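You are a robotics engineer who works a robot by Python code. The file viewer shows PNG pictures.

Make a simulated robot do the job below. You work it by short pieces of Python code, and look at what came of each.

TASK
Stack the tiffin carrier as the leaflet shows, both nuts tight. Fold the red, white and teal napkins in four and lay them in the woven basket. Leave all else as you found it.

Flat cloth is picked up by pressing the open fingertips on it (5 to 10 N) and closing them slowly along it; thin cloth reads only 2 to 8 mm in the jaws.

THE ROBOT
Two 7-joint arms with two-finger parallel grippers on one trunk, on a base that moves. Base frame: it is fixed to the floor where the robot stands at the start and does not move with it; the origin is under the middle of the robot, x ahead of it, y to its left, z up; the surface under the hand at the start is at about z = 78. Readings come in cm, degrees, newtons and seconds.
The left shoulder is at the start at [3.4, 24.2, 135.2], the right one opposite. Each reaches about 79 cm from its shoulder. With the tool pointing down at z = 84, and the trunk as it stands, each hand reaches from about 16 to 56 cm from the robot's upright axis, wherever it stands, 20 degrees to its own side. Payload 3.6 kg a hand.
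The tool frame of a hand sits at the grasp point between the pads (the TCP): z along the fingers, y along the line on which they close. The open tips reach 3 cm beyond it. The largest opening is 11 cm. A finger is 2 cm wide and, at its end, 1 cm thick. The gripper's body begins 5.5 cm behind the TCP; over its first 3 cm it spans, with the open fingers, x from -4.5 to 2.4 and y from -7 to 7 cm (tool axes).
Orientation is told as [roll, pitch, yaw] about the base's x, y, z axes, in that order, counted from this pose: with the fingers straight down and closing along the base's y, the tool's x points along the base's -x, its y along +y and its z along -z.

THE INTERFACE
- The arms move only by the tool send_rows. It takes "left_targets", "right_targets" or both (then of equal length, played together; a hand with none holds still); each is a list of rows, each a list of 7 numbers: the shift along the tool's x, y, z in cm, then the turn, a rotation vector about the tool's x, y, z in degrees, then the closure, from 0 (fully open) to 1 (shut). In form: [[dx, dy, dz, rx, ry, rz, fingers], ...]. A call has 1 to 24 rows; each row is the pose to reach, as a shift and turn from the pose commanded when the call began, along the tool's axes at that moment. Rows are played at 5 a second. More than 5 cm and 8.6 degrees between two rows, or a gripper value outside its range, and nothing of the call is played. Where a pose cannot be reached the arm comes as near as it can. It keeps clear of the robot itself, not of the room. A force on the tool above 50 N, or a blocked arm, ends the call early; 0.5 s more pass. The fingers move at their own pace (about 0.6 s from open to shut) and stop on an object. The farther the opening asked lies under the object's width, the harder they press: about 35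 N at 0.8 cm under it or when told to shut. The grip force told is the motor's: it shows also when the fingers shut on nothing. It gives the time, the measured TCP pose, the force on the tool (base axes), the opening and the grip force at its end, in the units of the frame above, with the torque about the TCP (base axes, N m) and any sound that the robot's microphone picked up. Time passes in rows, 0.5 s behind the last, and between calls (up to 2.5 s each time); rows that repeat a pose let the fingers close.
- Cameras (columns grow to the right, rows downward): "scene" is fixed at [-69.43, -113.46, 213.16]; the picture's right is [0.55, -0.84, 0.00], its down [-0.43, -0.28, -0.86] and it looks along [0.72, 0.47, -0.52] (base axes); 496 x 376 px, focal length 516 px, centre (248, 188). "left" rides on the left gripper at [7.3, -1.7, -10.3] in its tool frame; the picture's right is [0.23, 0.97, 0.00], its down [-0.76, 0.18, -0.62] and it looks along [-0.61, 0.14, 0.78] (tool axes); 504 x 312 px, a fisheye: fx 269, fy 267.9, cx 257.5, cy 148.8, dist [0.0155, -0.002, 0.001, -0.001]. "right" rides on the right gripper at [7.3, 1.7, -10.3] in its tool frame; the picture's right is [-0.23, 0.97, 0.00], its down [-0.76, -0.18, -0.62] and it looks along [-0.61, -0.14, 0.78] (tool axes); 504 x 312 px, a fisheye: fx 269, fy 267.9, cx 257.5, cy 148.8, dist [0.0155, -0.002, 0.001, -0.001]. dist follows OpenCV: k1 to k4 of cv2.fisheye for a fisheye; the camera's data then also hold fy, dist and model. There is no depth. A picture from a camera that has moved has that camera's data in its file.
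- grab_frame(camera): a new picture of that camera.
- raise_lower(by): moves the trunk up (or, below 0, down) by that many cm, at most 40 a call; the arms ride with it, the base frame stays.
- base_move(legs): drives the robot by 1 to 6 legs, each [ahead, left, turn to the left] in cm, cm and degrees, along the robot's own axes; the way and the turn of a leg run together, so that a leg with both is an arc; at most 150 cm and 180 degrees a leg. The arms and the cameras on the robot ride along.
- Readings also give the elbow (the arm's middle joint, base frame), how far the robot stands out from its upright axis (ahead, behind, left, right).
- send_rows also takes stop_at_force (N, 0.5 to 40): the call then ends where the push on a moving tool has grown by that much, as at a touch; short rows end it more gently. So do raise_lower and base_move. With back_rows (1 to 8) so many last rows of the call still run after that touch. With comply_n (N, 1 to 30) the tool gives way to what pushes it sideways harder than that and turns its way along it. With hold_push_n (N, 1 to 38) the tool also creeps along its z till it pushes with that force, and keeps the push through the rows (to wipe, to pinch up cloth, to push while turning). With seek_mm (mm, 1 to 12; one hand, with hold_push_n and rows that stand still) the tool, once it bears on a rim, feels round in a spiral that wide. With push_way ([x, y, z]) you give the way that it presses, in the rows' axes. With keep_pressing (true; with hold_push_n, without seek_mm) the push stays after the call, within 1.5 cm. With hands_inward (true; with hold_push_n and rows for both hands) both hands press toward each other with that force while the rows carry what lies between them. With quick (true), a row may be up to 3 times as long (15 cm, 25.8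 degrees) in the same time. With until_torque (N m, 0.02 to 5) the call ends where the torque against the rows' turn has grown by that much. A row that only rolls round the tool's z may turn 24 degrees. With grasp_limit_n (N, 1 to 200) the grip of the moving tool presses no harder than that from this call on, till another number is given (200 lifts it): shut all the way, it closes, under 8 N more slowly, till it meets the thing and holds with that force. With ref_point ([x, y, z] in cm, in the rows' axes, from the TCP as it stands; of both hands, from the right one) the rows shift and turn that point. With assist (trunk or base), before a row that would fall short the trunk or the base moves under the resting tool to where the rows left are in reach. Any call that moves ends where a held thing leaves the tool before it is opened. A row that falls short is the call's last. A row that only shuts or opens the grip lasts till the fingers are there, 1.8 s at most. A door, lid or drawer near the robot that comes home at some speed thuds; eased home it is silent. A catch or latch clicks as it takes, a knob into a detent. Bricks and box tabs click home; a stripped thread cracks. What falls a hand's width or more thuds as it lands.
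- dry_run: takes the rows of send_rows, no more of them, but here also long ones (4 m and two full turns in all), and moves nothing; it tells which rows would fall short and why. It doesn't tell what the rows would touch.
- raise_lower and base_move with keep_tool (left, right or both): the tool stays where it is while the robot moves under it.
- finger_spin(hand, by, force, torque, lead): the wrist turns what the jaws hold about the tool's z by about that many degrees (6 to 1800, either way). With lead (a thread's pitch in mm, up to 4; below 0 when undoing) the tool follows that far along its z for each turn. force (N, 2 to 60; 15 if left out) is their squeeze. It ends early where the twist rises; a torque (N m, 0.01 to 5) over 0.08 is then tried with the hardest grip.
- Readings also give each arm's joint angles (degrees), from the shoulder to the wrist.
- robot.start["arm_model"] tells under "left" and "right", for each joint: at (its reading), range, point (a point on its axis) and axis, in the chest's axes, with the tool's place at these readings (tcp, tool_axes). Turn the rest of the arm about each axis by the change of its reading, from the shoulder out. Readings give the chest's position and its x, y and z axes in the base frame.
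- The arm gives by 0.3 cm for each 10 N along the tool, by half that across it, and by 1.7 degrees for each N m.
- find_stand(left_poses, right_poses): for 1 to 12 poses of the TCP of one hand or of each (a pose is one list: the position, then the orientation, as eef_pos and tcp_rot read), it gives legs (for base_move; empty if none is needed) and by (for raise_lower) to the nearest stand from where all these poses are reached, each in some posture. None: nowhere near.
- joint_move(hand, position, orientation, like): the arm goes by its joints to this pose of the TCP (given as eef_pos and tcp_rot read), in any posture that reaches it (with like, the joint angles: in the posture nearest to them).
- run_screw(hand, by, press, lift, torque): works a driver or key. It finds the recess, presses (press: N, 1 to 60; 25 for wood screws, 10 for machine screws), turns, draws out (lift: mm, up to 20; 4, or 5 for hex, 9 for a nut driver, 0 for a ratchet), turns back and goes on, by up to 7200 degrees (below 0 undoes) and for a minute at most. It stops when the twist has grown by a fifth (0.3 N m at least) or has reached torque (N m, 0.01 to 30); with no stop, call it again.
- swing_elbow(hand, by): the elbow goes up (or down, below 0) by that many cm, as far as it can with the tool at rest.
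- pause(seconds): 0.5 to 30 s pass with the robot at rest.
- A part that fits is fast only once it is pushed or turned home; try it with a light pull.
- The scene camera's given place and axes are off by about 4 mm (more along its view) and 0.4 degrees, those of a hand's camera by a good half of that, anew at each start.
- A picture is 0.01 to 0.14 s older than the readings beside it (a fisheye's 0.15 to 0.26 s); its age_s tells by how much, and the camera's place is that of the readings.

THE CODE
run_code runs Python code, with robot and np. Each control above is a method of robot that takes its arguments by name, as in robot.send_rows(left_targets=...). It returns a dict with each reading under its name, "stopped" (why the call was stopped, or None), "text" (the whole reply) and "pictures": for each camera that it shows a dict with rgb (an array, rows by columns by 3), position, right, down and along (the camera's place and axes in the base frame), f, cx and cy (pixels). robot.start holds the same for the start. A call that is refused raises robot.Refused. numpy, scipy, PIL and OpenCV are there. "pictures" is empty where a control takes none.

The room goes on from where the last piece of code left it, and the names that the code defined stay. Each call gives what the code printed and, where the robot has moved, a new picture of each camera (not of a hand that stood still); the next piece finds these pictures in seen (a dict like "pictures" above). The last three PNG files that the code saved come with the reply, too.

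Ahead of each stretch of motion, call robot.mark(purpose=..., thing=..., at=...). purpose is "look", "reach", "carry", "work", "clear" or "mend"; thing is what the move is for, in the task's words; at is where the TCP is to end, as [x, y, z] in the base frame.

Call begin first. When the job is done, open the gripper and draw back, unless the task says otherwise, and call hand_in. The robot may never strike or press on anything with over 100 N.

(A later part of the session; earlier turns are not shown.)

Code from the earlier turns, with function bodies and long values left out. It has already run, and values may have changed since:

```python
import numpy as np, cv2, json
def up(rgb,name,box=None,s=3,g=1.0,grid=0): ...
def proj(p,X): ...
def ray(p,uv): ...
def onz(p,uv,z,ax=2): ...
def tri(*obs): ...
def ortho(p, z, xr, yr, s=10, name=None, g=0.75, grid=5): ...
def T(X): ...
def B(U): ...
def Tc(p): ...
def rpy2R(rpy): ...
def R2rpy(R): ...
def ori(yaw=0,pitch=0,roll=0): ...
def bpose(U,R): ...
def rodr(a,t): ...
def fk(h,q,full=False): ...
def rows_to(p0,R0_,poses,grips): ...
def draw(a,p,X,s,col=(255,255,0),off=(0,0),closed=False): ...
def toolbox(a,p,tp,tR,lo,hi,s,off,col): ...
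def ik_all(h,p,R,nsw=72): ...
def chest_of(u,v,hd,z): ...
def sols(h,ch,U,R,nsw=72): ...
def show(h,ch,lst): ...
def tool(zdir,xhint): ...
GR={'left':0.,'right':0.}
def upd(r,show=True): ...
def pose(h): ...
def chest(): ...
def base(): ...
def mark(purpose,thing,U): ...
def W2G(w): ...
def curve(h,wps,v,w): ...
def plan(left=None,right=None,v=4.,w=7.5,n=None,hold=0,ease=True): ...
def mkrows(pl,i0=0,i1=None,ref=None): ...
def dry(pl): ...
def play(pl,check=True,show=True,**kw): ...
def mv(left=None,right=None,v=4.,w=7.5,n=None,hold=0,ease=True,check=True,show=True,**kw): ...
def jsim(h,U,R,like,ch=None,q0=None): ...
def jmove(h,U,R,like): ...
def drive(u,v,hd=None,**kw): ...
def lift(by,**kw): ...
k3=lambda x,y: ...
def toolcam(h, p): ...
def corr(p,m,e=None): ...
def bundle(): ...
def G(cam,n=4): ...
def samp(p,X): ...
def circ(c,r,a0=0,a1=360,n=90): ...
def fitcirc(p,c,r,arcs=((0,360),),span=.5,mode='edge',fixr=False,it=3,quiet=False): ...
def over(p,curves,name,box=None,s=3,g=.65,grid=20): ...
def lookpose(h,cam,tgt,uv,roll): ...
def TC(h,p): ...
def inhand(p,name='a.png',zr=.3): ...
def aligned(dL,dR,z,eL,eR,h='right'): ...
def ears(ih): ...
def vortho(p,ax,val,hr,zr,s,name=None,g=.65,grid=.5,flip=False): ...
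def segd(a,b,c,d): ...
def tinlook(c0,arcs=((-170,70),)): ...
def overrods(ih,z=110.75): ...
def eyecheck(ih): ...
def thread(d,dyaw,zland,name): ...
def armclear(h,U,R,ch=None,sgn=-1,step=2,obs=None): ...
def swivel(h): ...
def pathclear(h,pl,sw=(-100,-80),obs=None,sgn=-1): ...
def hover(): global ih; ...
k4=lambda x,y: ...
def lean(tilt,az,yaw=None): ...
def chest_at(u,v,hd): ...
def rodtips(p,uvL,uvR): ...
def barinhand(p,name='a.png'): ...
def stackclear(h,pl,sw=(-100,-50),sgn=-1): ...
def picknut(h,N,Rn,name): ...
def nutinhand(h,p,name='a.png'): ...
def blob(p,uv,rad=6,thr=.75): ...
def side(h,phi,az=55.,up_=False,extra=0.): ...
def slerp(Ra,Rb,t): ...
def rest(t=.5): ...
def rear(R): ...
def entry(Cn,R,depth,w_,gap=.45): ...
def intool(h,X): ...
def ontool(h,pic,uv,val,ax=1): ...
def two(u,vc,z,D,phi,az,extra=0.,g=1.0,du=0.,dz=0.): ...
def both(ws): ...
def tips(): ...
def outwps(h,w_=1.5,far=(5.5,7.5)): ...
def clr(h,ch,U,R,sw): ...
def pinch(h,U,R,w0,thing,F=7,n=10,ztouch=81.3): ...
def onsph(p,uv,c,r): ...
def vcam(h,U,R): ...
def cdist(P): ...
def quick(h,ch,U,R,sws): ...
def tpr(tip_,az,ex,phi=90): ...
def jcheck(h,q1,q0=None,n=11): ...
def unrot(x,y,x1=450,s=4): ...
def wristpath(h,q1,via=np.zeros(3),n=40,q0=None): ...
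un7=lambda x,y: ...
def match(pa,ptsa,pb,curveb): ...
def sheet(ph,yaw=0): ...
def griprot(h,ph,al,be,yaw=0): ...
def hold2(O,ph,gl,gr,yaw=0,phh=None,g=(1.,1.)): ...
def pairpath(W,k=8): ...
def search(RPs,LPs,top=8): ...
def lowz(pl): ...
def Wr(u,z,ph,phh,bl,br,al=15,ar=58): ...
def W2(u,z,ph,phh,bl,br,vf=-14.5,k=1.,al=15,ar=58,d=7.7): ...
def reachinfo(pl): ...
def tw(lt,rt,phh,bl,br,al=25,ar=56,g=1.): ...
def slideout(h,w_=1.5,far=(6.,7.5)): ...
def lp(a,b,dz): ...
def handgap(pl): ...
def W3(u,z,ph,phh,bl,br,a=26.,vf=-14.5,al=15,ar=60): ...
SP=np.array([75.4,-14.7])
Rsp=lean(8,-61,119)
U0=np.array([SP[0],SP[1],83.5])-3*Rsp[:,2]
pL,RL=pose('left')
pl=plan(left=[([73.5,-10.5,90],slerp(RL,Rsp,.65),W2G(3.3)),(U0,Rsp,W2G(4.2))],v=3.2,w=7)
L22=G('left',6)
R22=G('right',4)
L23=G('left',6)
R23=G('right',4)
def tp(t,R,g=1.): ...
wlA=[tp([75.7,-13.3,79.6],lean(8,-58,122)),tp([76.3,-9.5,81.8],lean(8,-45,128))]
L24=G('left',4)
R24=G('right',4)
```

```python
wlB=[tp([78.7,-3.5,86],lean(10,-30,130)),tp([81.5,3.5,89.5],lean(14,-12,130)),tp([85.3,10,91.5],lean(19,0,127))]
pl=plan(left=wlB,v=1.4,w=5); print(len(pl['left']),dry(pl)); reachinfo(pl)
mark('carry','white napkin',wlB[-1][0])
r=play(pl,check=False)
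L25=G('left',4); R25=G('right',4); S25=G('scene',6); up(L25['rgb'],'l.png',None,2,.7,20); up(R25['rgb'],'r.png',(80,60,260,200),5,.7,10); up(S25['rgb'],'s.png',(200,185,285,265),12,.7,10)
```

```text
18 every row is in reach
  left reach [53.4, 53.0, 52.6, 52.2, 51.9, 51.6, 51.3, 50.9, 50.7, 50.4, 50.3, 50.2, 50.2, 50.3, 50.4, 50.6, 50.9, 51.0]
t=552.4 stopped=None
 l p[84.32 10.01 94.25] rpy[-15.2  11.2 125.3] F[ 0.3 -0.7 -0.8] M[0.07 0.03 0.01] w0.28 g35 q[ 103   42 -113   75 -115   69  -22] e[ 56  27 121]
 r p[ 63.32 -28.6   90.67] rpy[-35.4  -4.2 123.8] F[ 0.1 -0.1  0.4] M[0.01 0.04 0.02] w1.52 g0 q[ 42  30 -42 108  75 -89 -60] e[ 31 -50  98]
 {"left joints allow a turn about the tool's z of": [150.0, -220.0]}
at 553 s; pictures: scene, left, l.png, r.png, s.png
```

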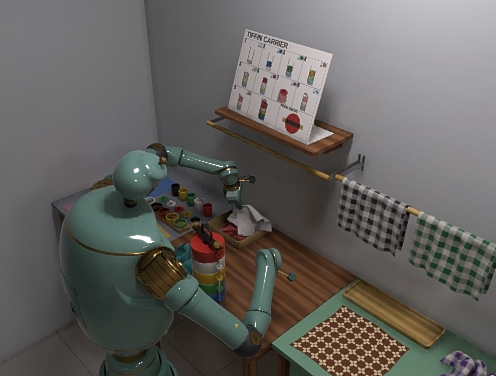

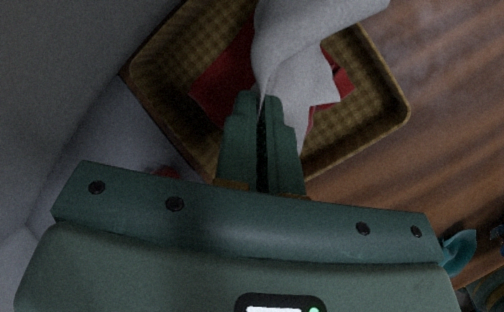

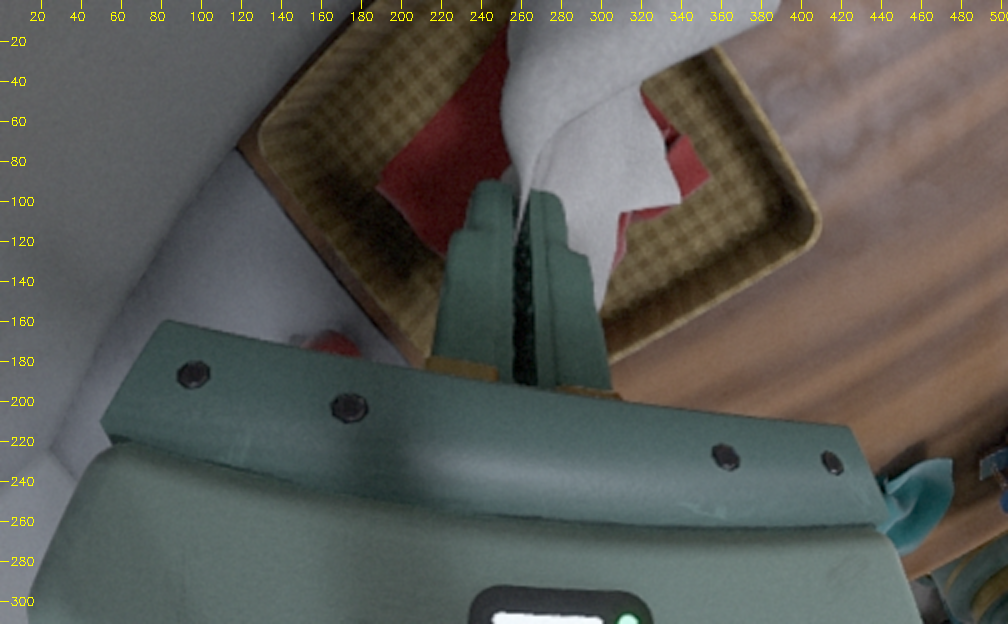

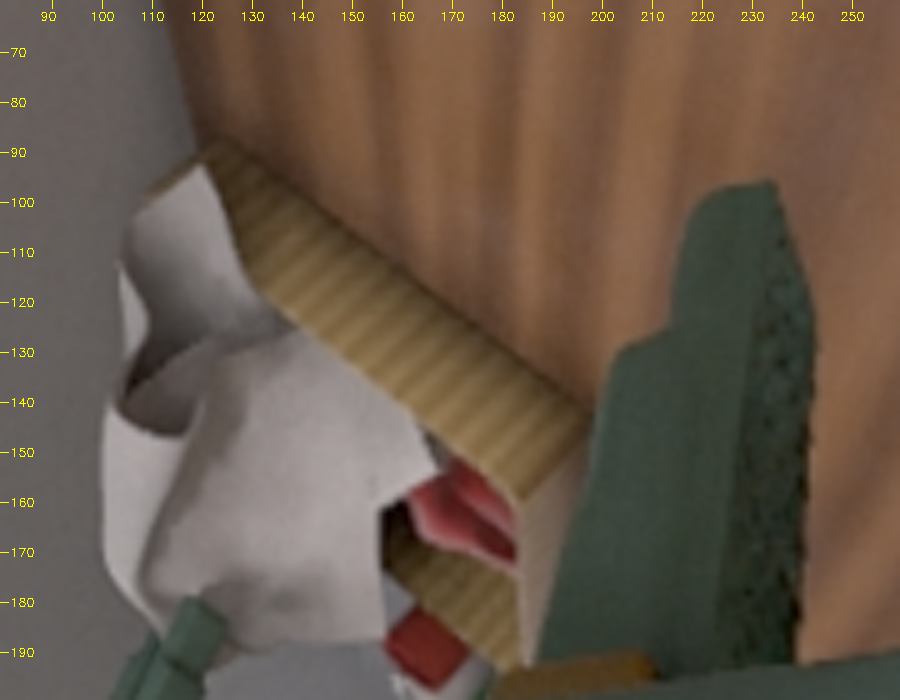

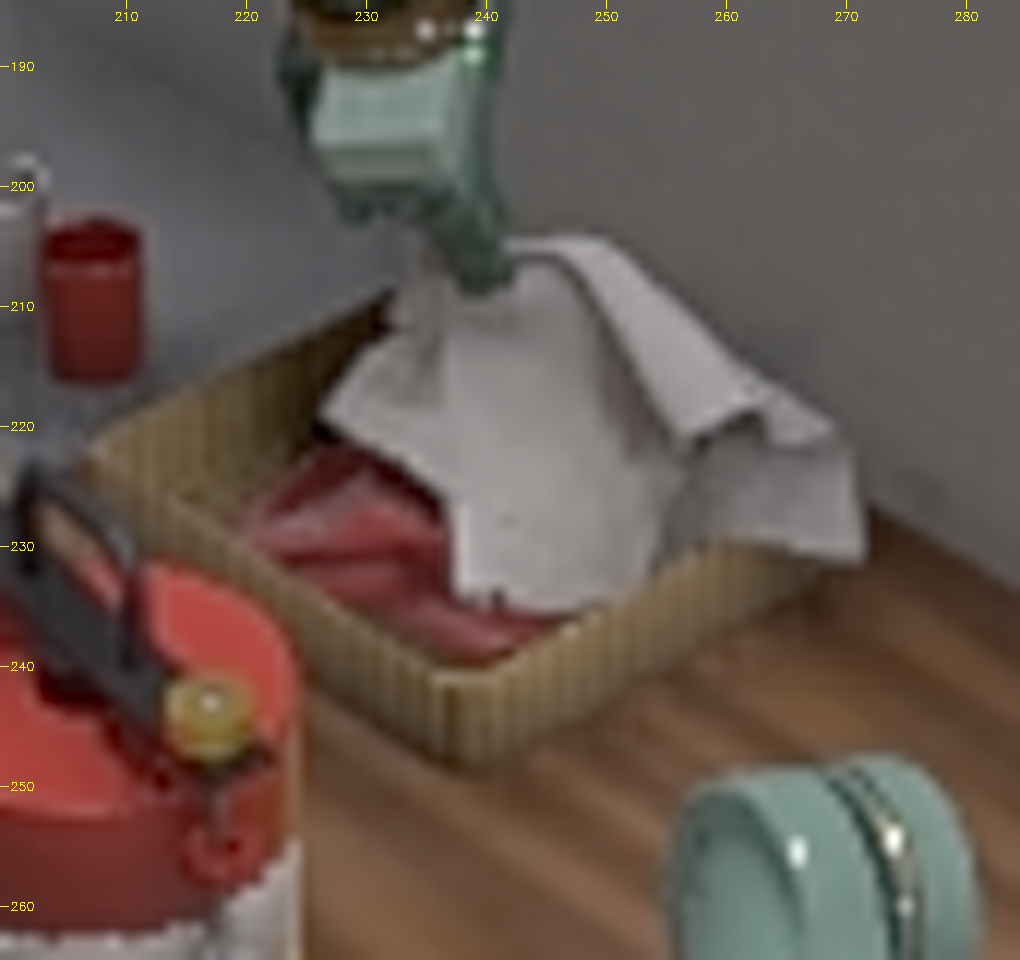

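```python
S25=G('scene',16); R25=G('right',12); L25=G('left',8)
for n,a,b in[('A',(226,219),(157,187)),('B',(238,234),(167,154)),('C',(256.5,221),(115,147)),('D',(263,219),(103,142)),('E',(269,220),(103,112)),('F',(271,231),(120,93)),('elbow',(250,205),(101,170))]:
    X,e=tri((S25,a),(R25,b)); print(n,X,e,proj(L25,X).round())
up(R25['rgb'],'r.png',(90,80,200,200),9,.8,10); up(S25['rgb'],'s.png',(218,195,280,245),17,.8,5); up(L25['rgb'],'l.png',(220,0,420,170),6,.8,10)
```

```text
A [78.65 12.04 87.2 ] [[0.5, -0.5], [1.6, 0.2]] [299. 176.]
B [79.24  5.17 82.6 ] [[0.5, -0.6], [1.9, 0.2]] [361. 108.]
C [84.58 -0.47 89.36] [[0.3, -0.2], [0.9, 0.4]] [407.  16.]
D [85.89 -2.58 90.62] [[-0.4, 0.2], [-0.9, -0.5]] [429. -22.]
E [91.89 -0.55 86.3 ] [[0.0, -0.0], [0.0, 0.0]] [331. -64.]
F [90.65 -3.12 82.45] [[0.1, -0.0], [0.3, 0.2]] [362. -52.]
elbow [87.13  6.13 93.1 ] [[0.3, -0.1], [0.7, 0.3]] [289.  42.]
at 553 s; pictures: r.png, s.png, l.png
```

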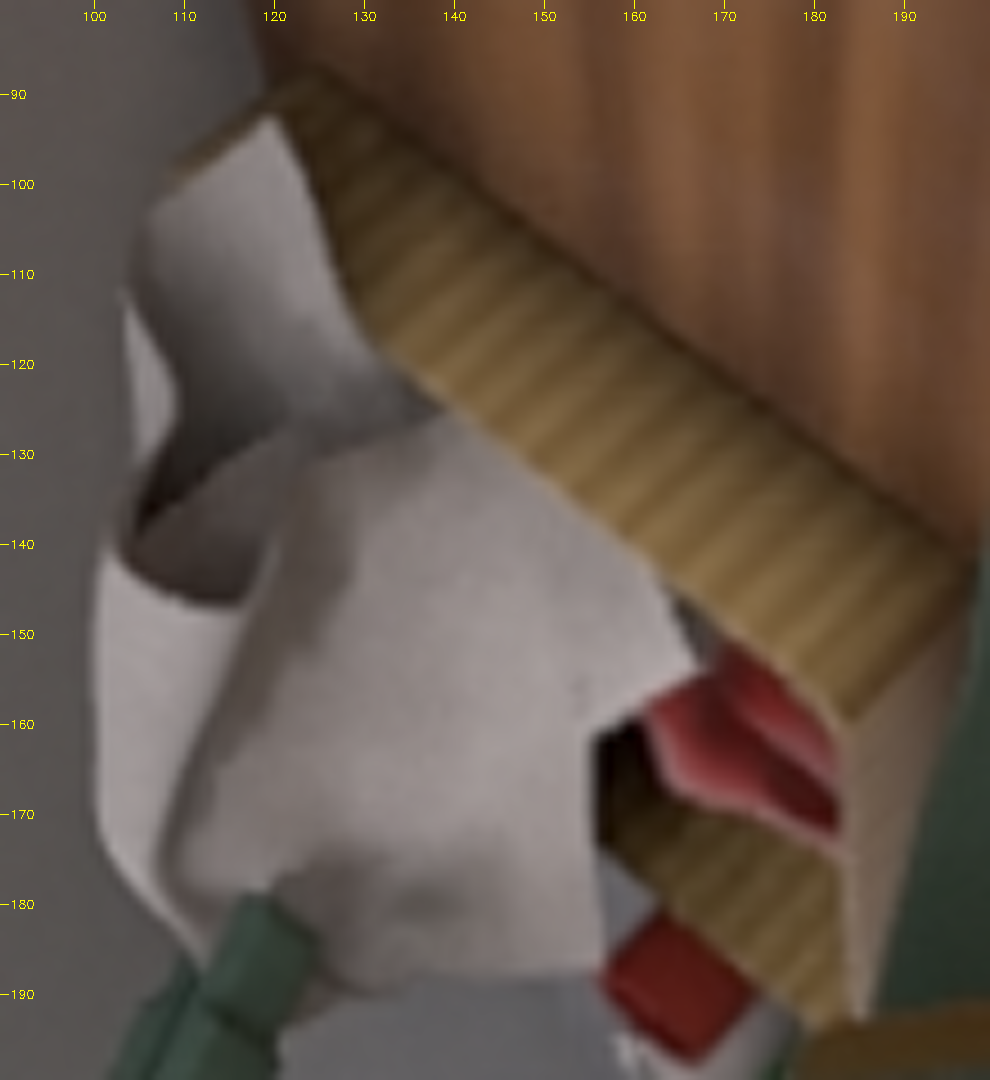

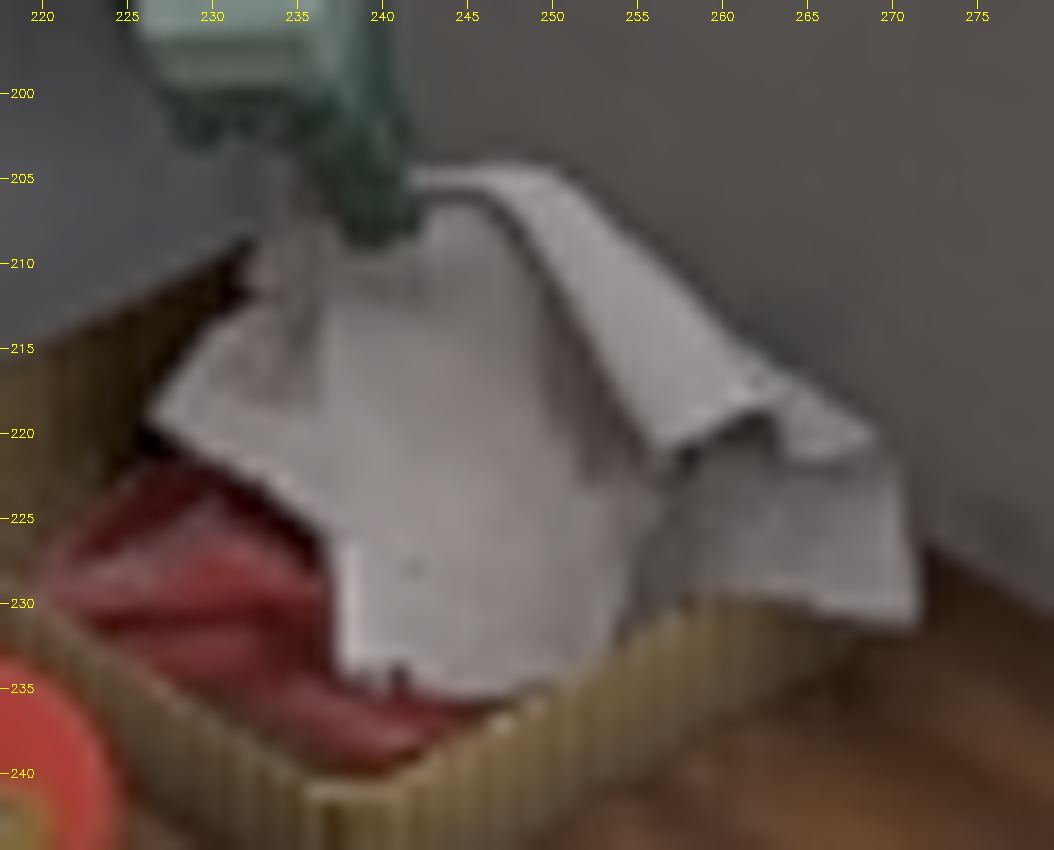

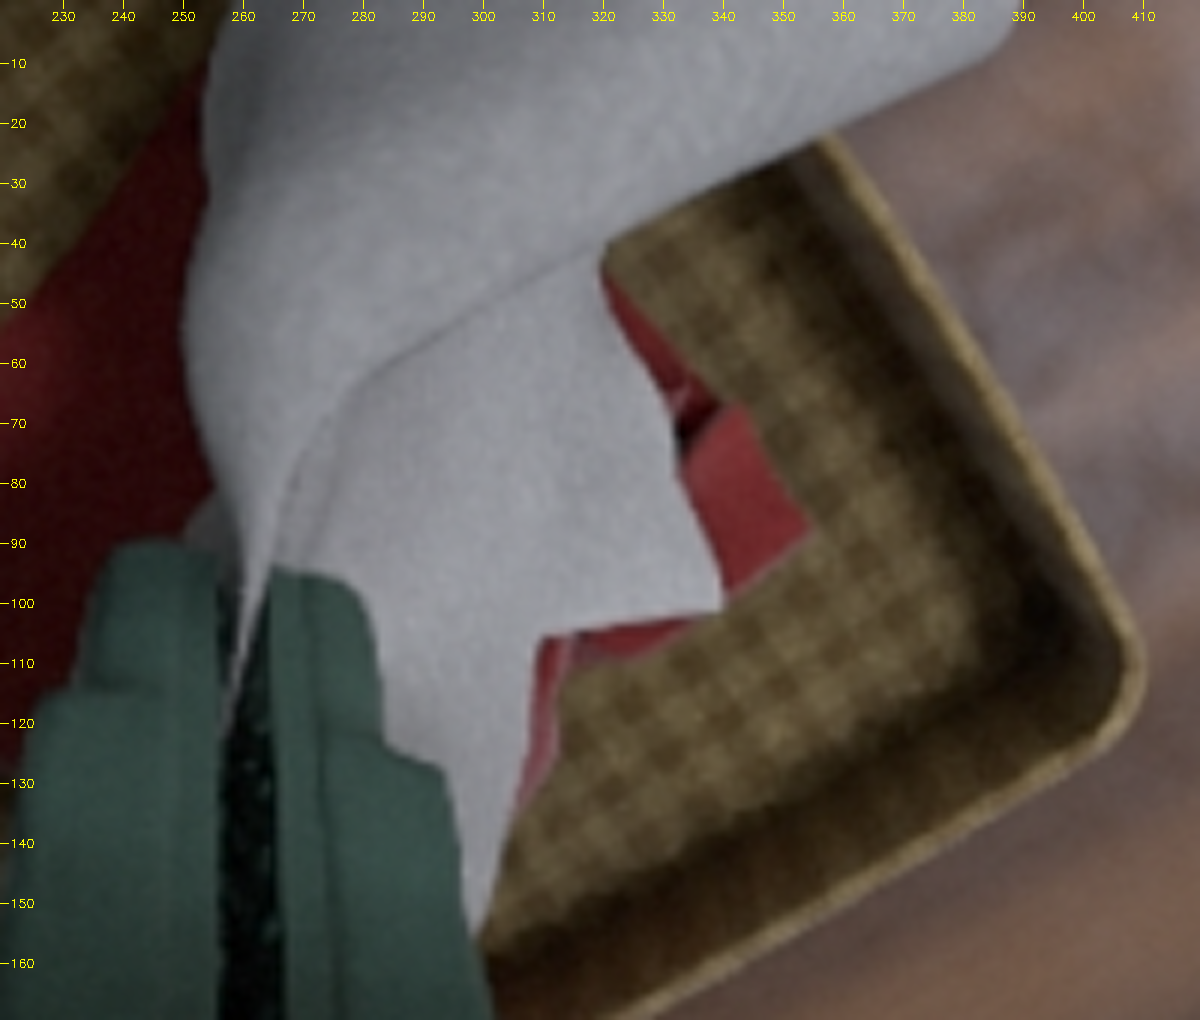

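```python
wlC=[tp([85.0,10.8,95],lean(17,0,126)),tp([83.5,14.5,97.5],lean(14,0,125))]
mark('mend','white napkin',wlC[-1][0])
r=mv(left=wlC,v=1.3,w=5); rest(1.0)
L26=G('left',6); R26=G('right',10); S26=G('scene',12); up(L26['rgb'],'l.png',(180,0,420,180),5,.8,10); up(R26['rgb'],'r.png',(80,110,200,220),9,.8,10); up(S26['rgb'],'s.png',(205,180,280,250),14,.8,5)
```

```text
t=554.5 stopped=None
 l p[ 82.84  14.45 100.44] rpy[-11.7   8.  124.3] F[ 0.3 -0.3 -0.3] M[ 0.04  0.06 -0.01] w0.28 g35 q[ 111   48 -114   78 -111   80  -35] e[ 54  30 124]
 r p[ 63.32 -28.59  90.67] rpy[-35.4  -4.2 123.8] F[ 0.1 -0.3  0.2] M[0.04 0.02 0.03] w1.52 g0 q[ 42  30 -42 108  75 -89 -60] e[ 31 -50  98]
 {"left joints allow a turn about the tool's z of": [140.0, -210.0]}
at 556 s; pictures: scene, left, l.png, r.png, s.png
```

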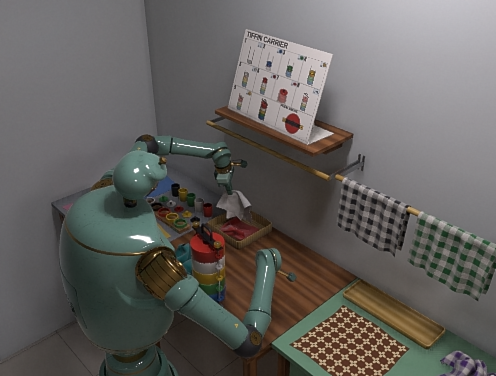

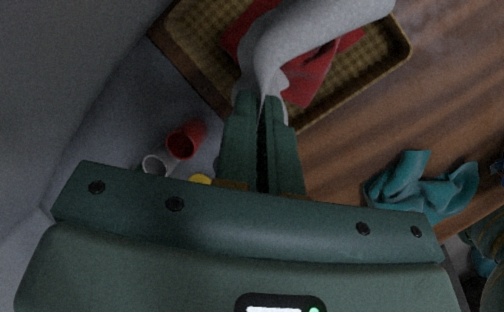

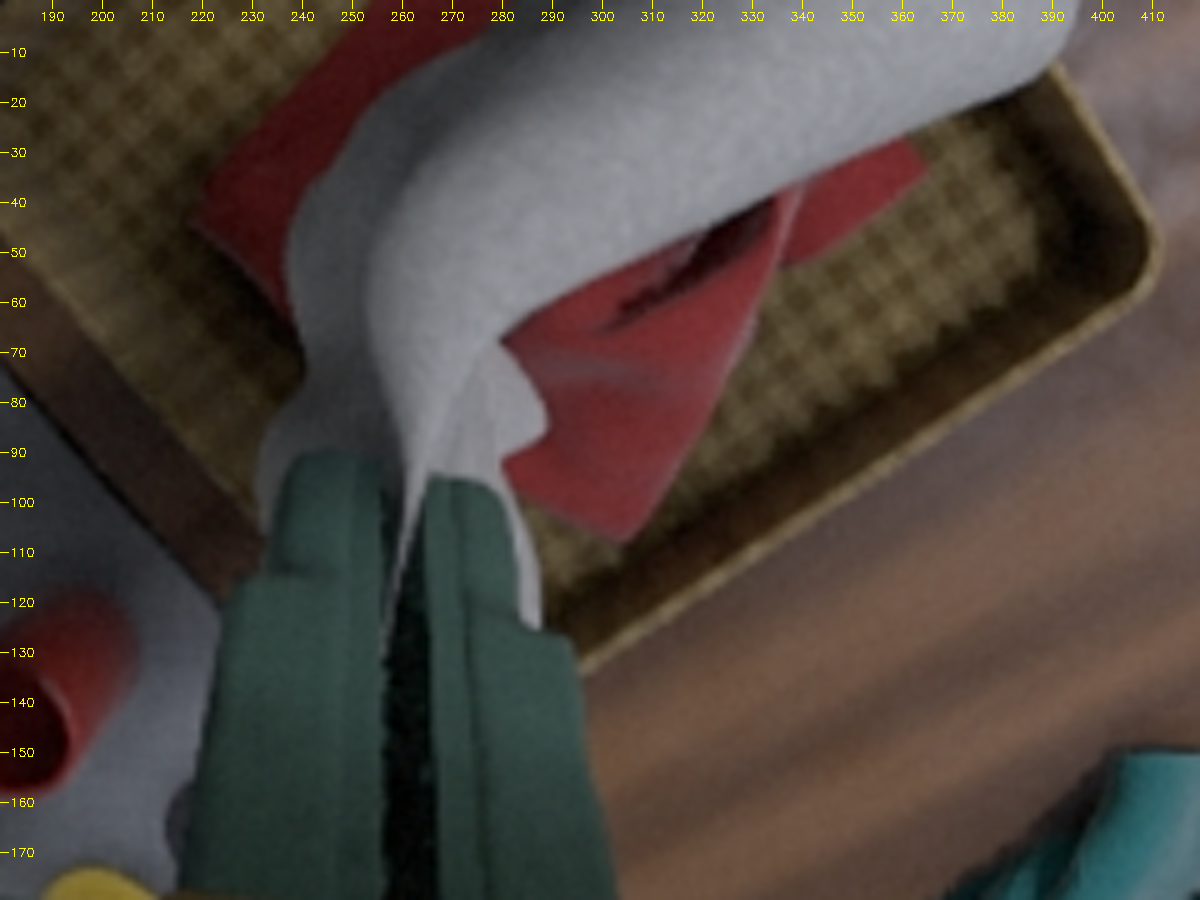

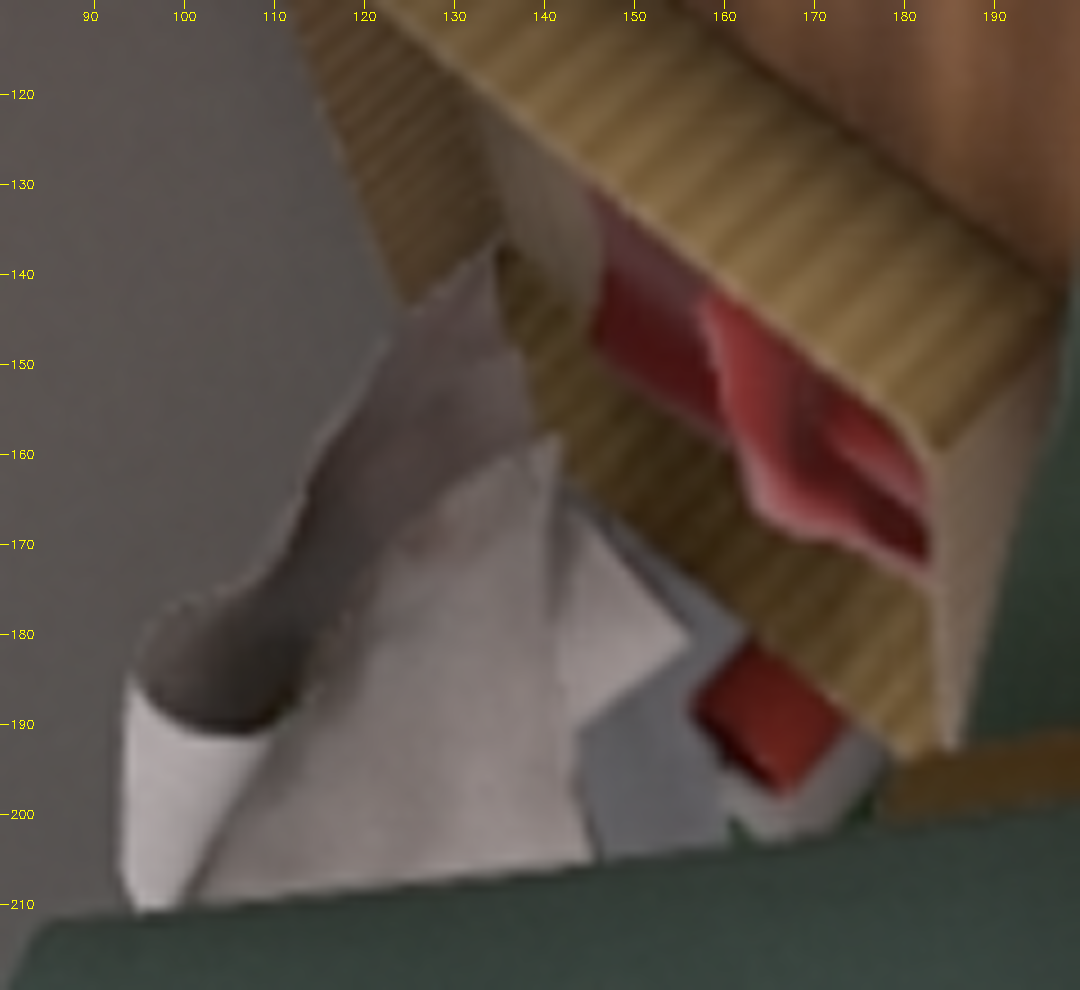

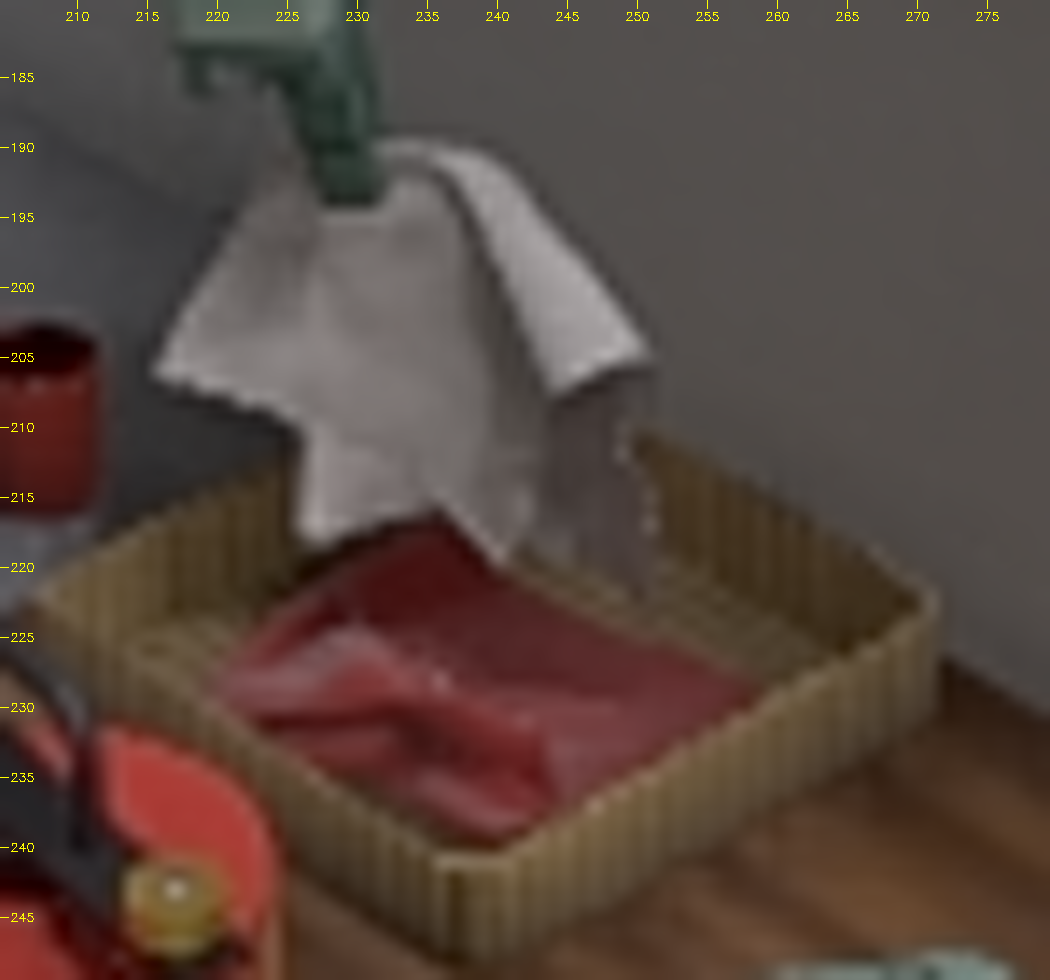

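```python
for n,a,b in[('bottom fold end',(226.5,218),(156,181)),('top corners',(240.5,220),(142,158)),('bottom corners',(250,222),(134.5,136)),('D',(251,205),(94,185)),('C',(244,207.5),(110,191)),('hem cross',(226,210),(143.5,191))]:
    X,e=tri((S26,a),(R26,b)); print(n,X,e,proj(L26,X).round())
print('top fold end',[onz(S26,(215.5,206),z).round(1).tolist() for z in(90,91,92,93,94)],[proj(L26,onz(S26,(215.5,206),z)).round().tolist() for z in(90,91,92,93,94)])
print('top hem'); match(S26,[(228,211),(232,213),(236,216)],R26,[(146,205),(143.5,191),(141,178),(141,165),(142,158)])
print('bottom edge'); match(S26,[(249.5,210),(250.5,214),(251,218)],R26,[(94,185),(99,177),(109,173),(114,160),(122,148),(134.5,136)])
print('spine'); match(S26,[(240,191),(245,198)],R26,[(94,185),(93,195),(93,206),(95,211)])
print(tips())
```

```text
bottom fold end [80.31 13.67 86.07] [[0.4, -0.4], [1.2, 0.2]] [303.  91.]
top corners [84.15  8.96 85.42] [[0.3, -0.3], [0.8, 0.2]] [317.  30.]
bottom corners [87.84  6.89 83.57] [[0.2, -0.2], [0.6, 0.2]] [309. -11.]
D [84.07  2.46 96.15] [[0.1, -0.1], [0.2, 0.1]] [415. -23.]
C [82.12  4.6  94.82] [[0.2, -0.1], [0.5, 0.2]] [399.  24.]
hem cross [81.24 14.89 89.24] [[0.5, -0.5], [1.3, 0.3]] [285. 101.]
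top fold end [[78.9, 19.4, 90.0], [77.9, 18.2, 91.0], [77.0, 17.1, 92.0], [76.0, 15.9, 93.0], [75.0, 14.7, 94.0]] [[262.0, 151.0], [277.0, 157.0], [294.0, 164.0], [312.0, 171.0], [332.0, 179.0]]
top hem
[228 211] [79.99 12.48 90.21] 0.0 [144. 195.]
[232 213] [81.25 11.35 89.13] 0.0 [142. 185.]
[236 216] [81.27  8.84 88.8 ] 0.0 [141. 179.]
bottom edge
[249.5 210. ] [84.4   3.76 92.86] 0.0 [108. 173.]
[250.5 214. ] [87.06  5.91 88.54] 0.0 [119. 153.]
[251 218] [87.43  6.   86.23] 0.0 [126. 144.]
spine
[240 191] [85.01 10.16 99.16] 0.0 [ 94. 208.]
[245 198] [83.45  5.45 98.48] 0.0 [ 93. 203.]
{'left': array([83.59, 14.45, 97.51]), 'right': array([ 64.67, -27.48,  88.23])}
at 556 s; pictures: none, as the robot has not moved
```

```python
wlD=[tp([83.3,8.5,97.2],lean(12,35,160)),tp([83.3,3.4,96],lean(11,60,194)),tp([83.3,3.4,93.4],lean(9,50,195))]
pl=plan(left=wlD,v=1.5,w=5); print(len(pl['left']),dry(pl)); reachinfo(pl)
mark('carry','white napkin',wlD[-1][0])
r=play(pl,check=False); rest()
L27=G('left',6); R27=G('right',10); S27=G('scene',12); up(L27['rgb'],'l.png',(140,0,420,180),4,.8,10); up(R27['rgb'],'r.png',(70,90,200,220),8,.8,10); up(S27['rgb'],'s.png',(205,180,285,255),13,.8,5)
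```

```text
17 every row is in reach
  left reach [50.4, 50.5, 50.7, 51.0, 51.3, 51.7, 52.1, 52.5, 52.9, 53.4, 53.8, 54.3, 54.8, 55.2, 55.3, 55.2, 55.1]
t=559.3 stopped=None
 l p[82.92  3.08 96.42] rpy[  -5.     7.1 -165.5] F[ 0.4 -0.2 -0.4] M[ 0.03  0.06 -0.05] w0.28 g35 q[ 102   26 -109   59 -114   93   33] e[ 59  19 121]
 r p[ 63.32 -28.58  90.67] rpy[-35.4  -4.2 123.8] F[-0.1 -0.   0.2] M[0.01 0.01 0.02] w1.52 g0 q[ 42  30 -42 108  75 -89 -60] e[ 31 -50  98]
 {"left joints allow a turn about the tool's z of": [200.0, -140.0]}
at 560 s; pictures: scene, left, l.png, r.png, s.png
```

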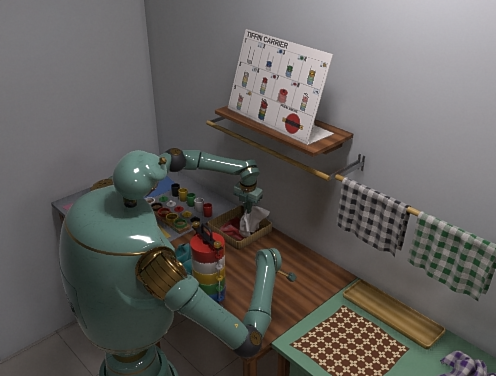

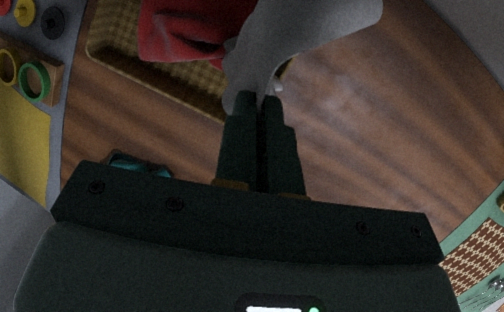

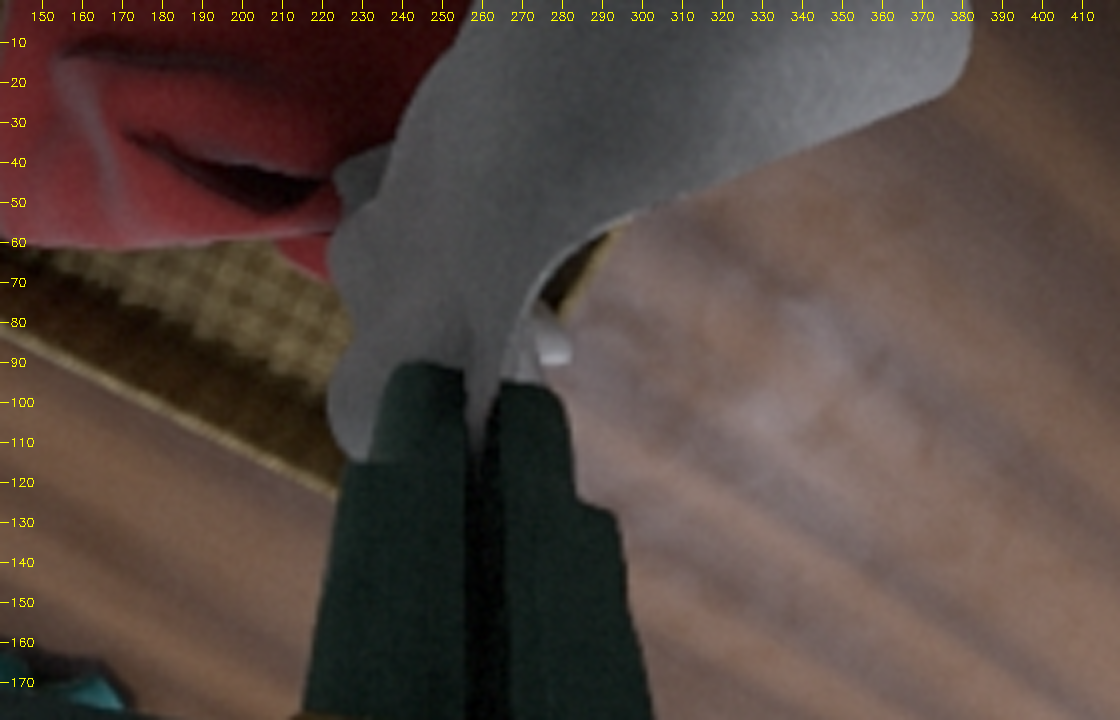

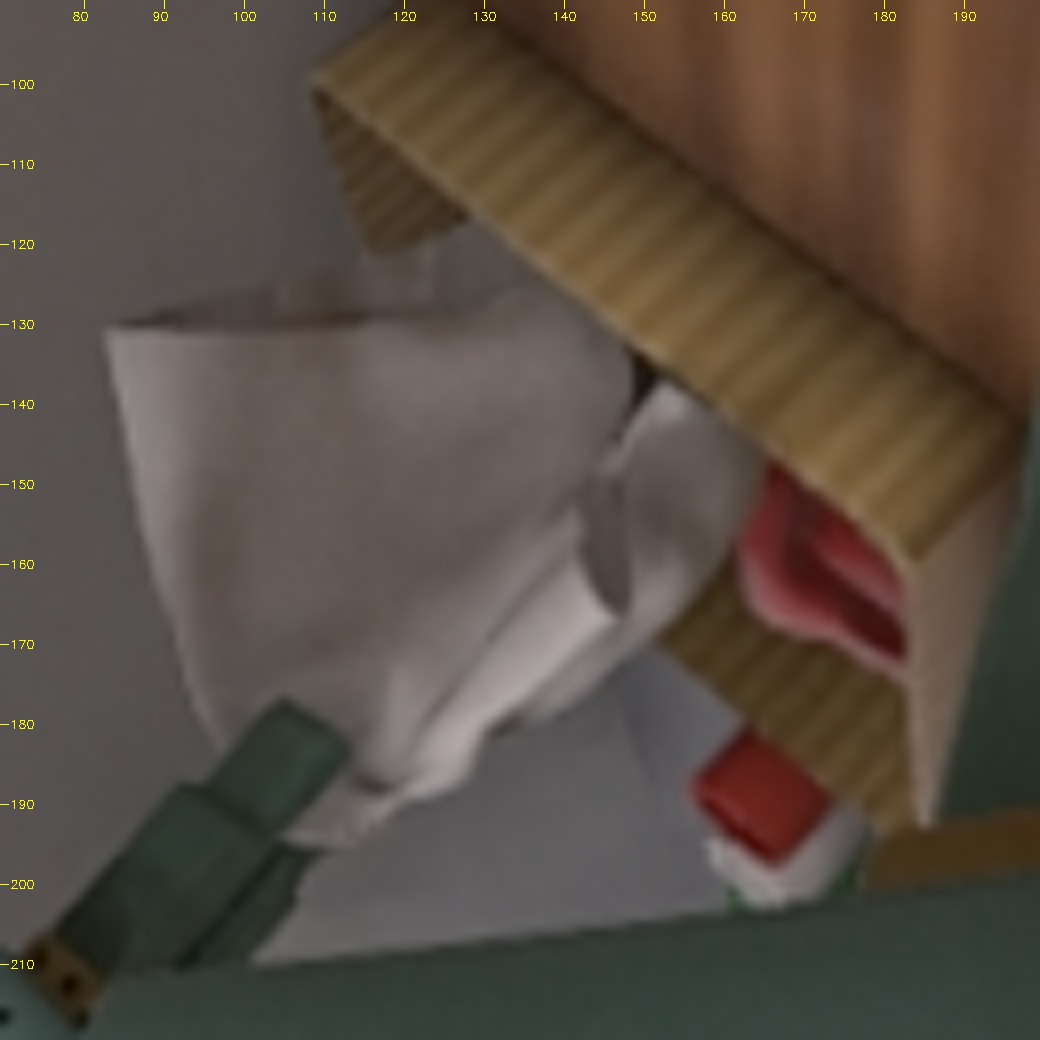

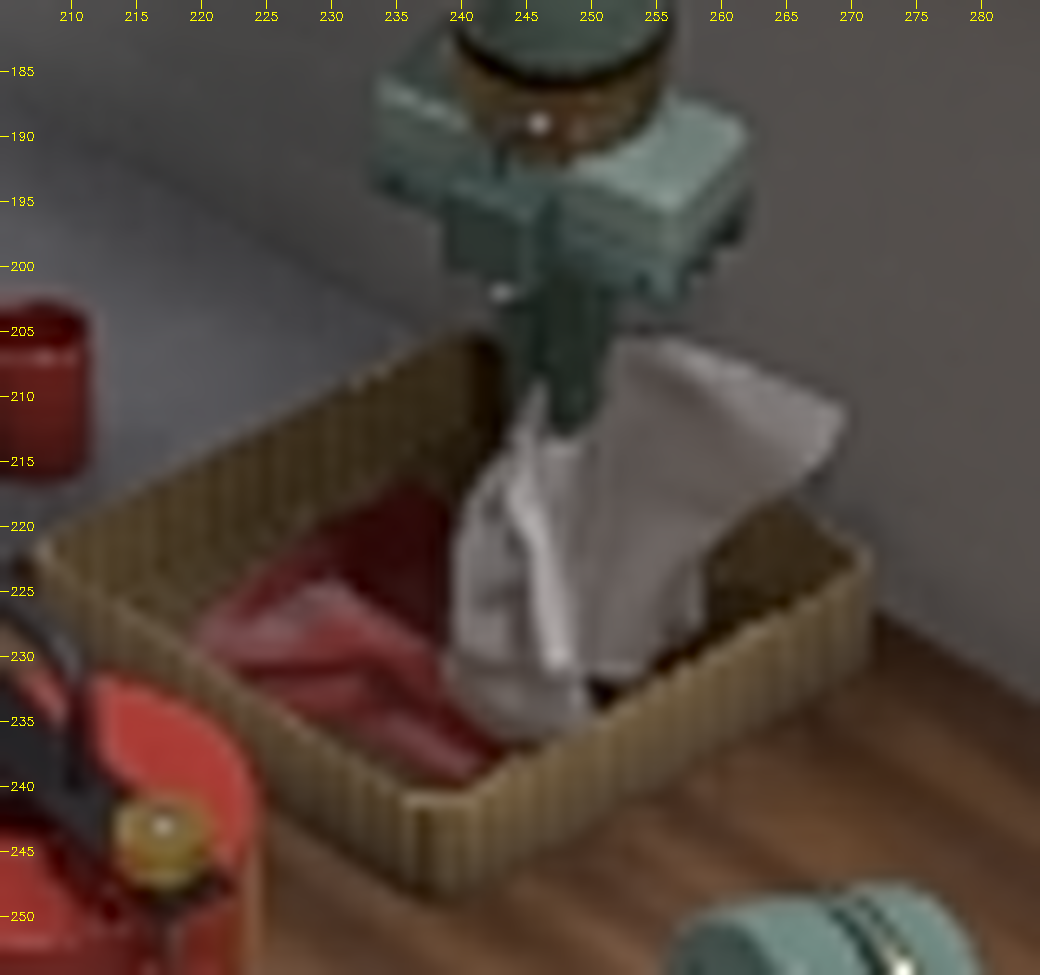

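```python
for n,a,b in[('D',(269.5,211),(83,131)),('top fold end',(247.5,231),(146,167)),('bottom fold end',(249.5,234),(153,138))]:
    X,e=tri((S27,a),(R27,b)); print(n,X,e,proj(L27,X).round())
for uv in[(254,231),(258,228.5),(243,236.5),(239,230)]: print(uv,[(onz(S27,uv,z).round(1).tolist(),proj(R27,onz(S27,uv,z)).round().astype(int).tolist()) for z in(79.5,81,82.5)])
print('open edge'); match(S27,[(265,217),(261,220),(259,223)],R27,[(83,131),(100,131),(118,130),(130,128),(137,126)])
```

```text
D [91.42 -1.02 91.35] [[-0.3, 0.1], [-0.5, -0.4]] [385.  24.]
top fold end [77.27 -2.53 88.93] [[0.1, -0.1], [0.5, 0.1]] [287. 177.]
bottom fold end [81.55  0.71 83.54] [[0.2, -0.2], [0.6, 0.1]] [279.  97.]
(254, 231) [([88.2, 4.9, 79.5], [147, 117]), ([86.7, 3.4, 81.0], [146, 121]), ([85.3, 1.9, 82.5], [144, 126])]
(258, 228.5) [([90.8, 5.0, 79.5], [138, 110]), ([89.3, 3.5, 81.0], [137, 114]), ([87.8, 2.0, 82.5], [135, 119])]
(243, 236.5) [([81.9, 5.3, 79.5], [170, 135]), ([80.6, 3.8, 81.0], [169, 141]), ([79.2, 2.3, 82.5], [168, 147])]
(239, 230) [([84.0, 10.0, 79.5], [164, 142]), ([82.6, 8.5, 81.0], [163, 147]), ([81.2, 6.9, 82.5], [163, 152])]
open edge
[265 217] [89.08 -0.84 89.34] 0.0 [ 99. 131.]
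[261 220] [88.48  0.95 87.18] 0.0 [113. 130.]
[259 223] [87.54  1.18 85.97] 0.0 [121. 129.]
at 560 s; pictures: none, as the robot has not moved
```

```python
wlE=[tp([84,3.8,91.9],lean(7,30,207)),tp([83.3,6.8,91.0],lean(6,-10,220)),tp([81.8,11,89.4],lean(9,-55,227))]
pl=plan(left=wlE,v=1.1,w=4.5); print(len(pl['left']),dry(pl)); reachinfo(pl)
mark('carry','white napkin',[78.8,17.4,85])
r=play(pl,check=False); rest()
L28=G('left',6); R28=G('right',10); S28=G('scene',12); up(L28['rgb'],'l.png',(140,0,440,180),4,.7,10); up(R28['rgb'],'r.png',(80,90,210,220),8,.8,10); up(S28['rgb'],'s.png',(205,180,285,255),13,.8,5)
```

```text
12 every row is in reach
  left reach [55.3, 55.5, 55.5, 55.3, 54.9, 54.4, 54.0, 53.7, 53.4, 53.1, 52.8, 52.7]
t=562.8 stopped=None
 l p[81.57 11.38 92.37] rpy[   8.7   -2.2 -132.9] F[ 0.6 -0.4 -0.1] M[ 0.05  0.07 -0.05] w0.28 g35 q[  94   45 -101   69 -108   81   60] e[ 56  29 118]
 r p[ 63.33 -28.6   90.66] rpy[-35.4  -4.2 123.8] F[-0.1 -0.2  0.3] M[0.04 0.02 0.03] w1.52 g0 q[ 42  30 -42 108  76 -89 -60] e[ 31 -50  98]
 {"left joints allow a turn about the tool's z of": [230.0, -110.0]}
at 563 s; pictures: scene, left, l.png, r.png, s.png
```

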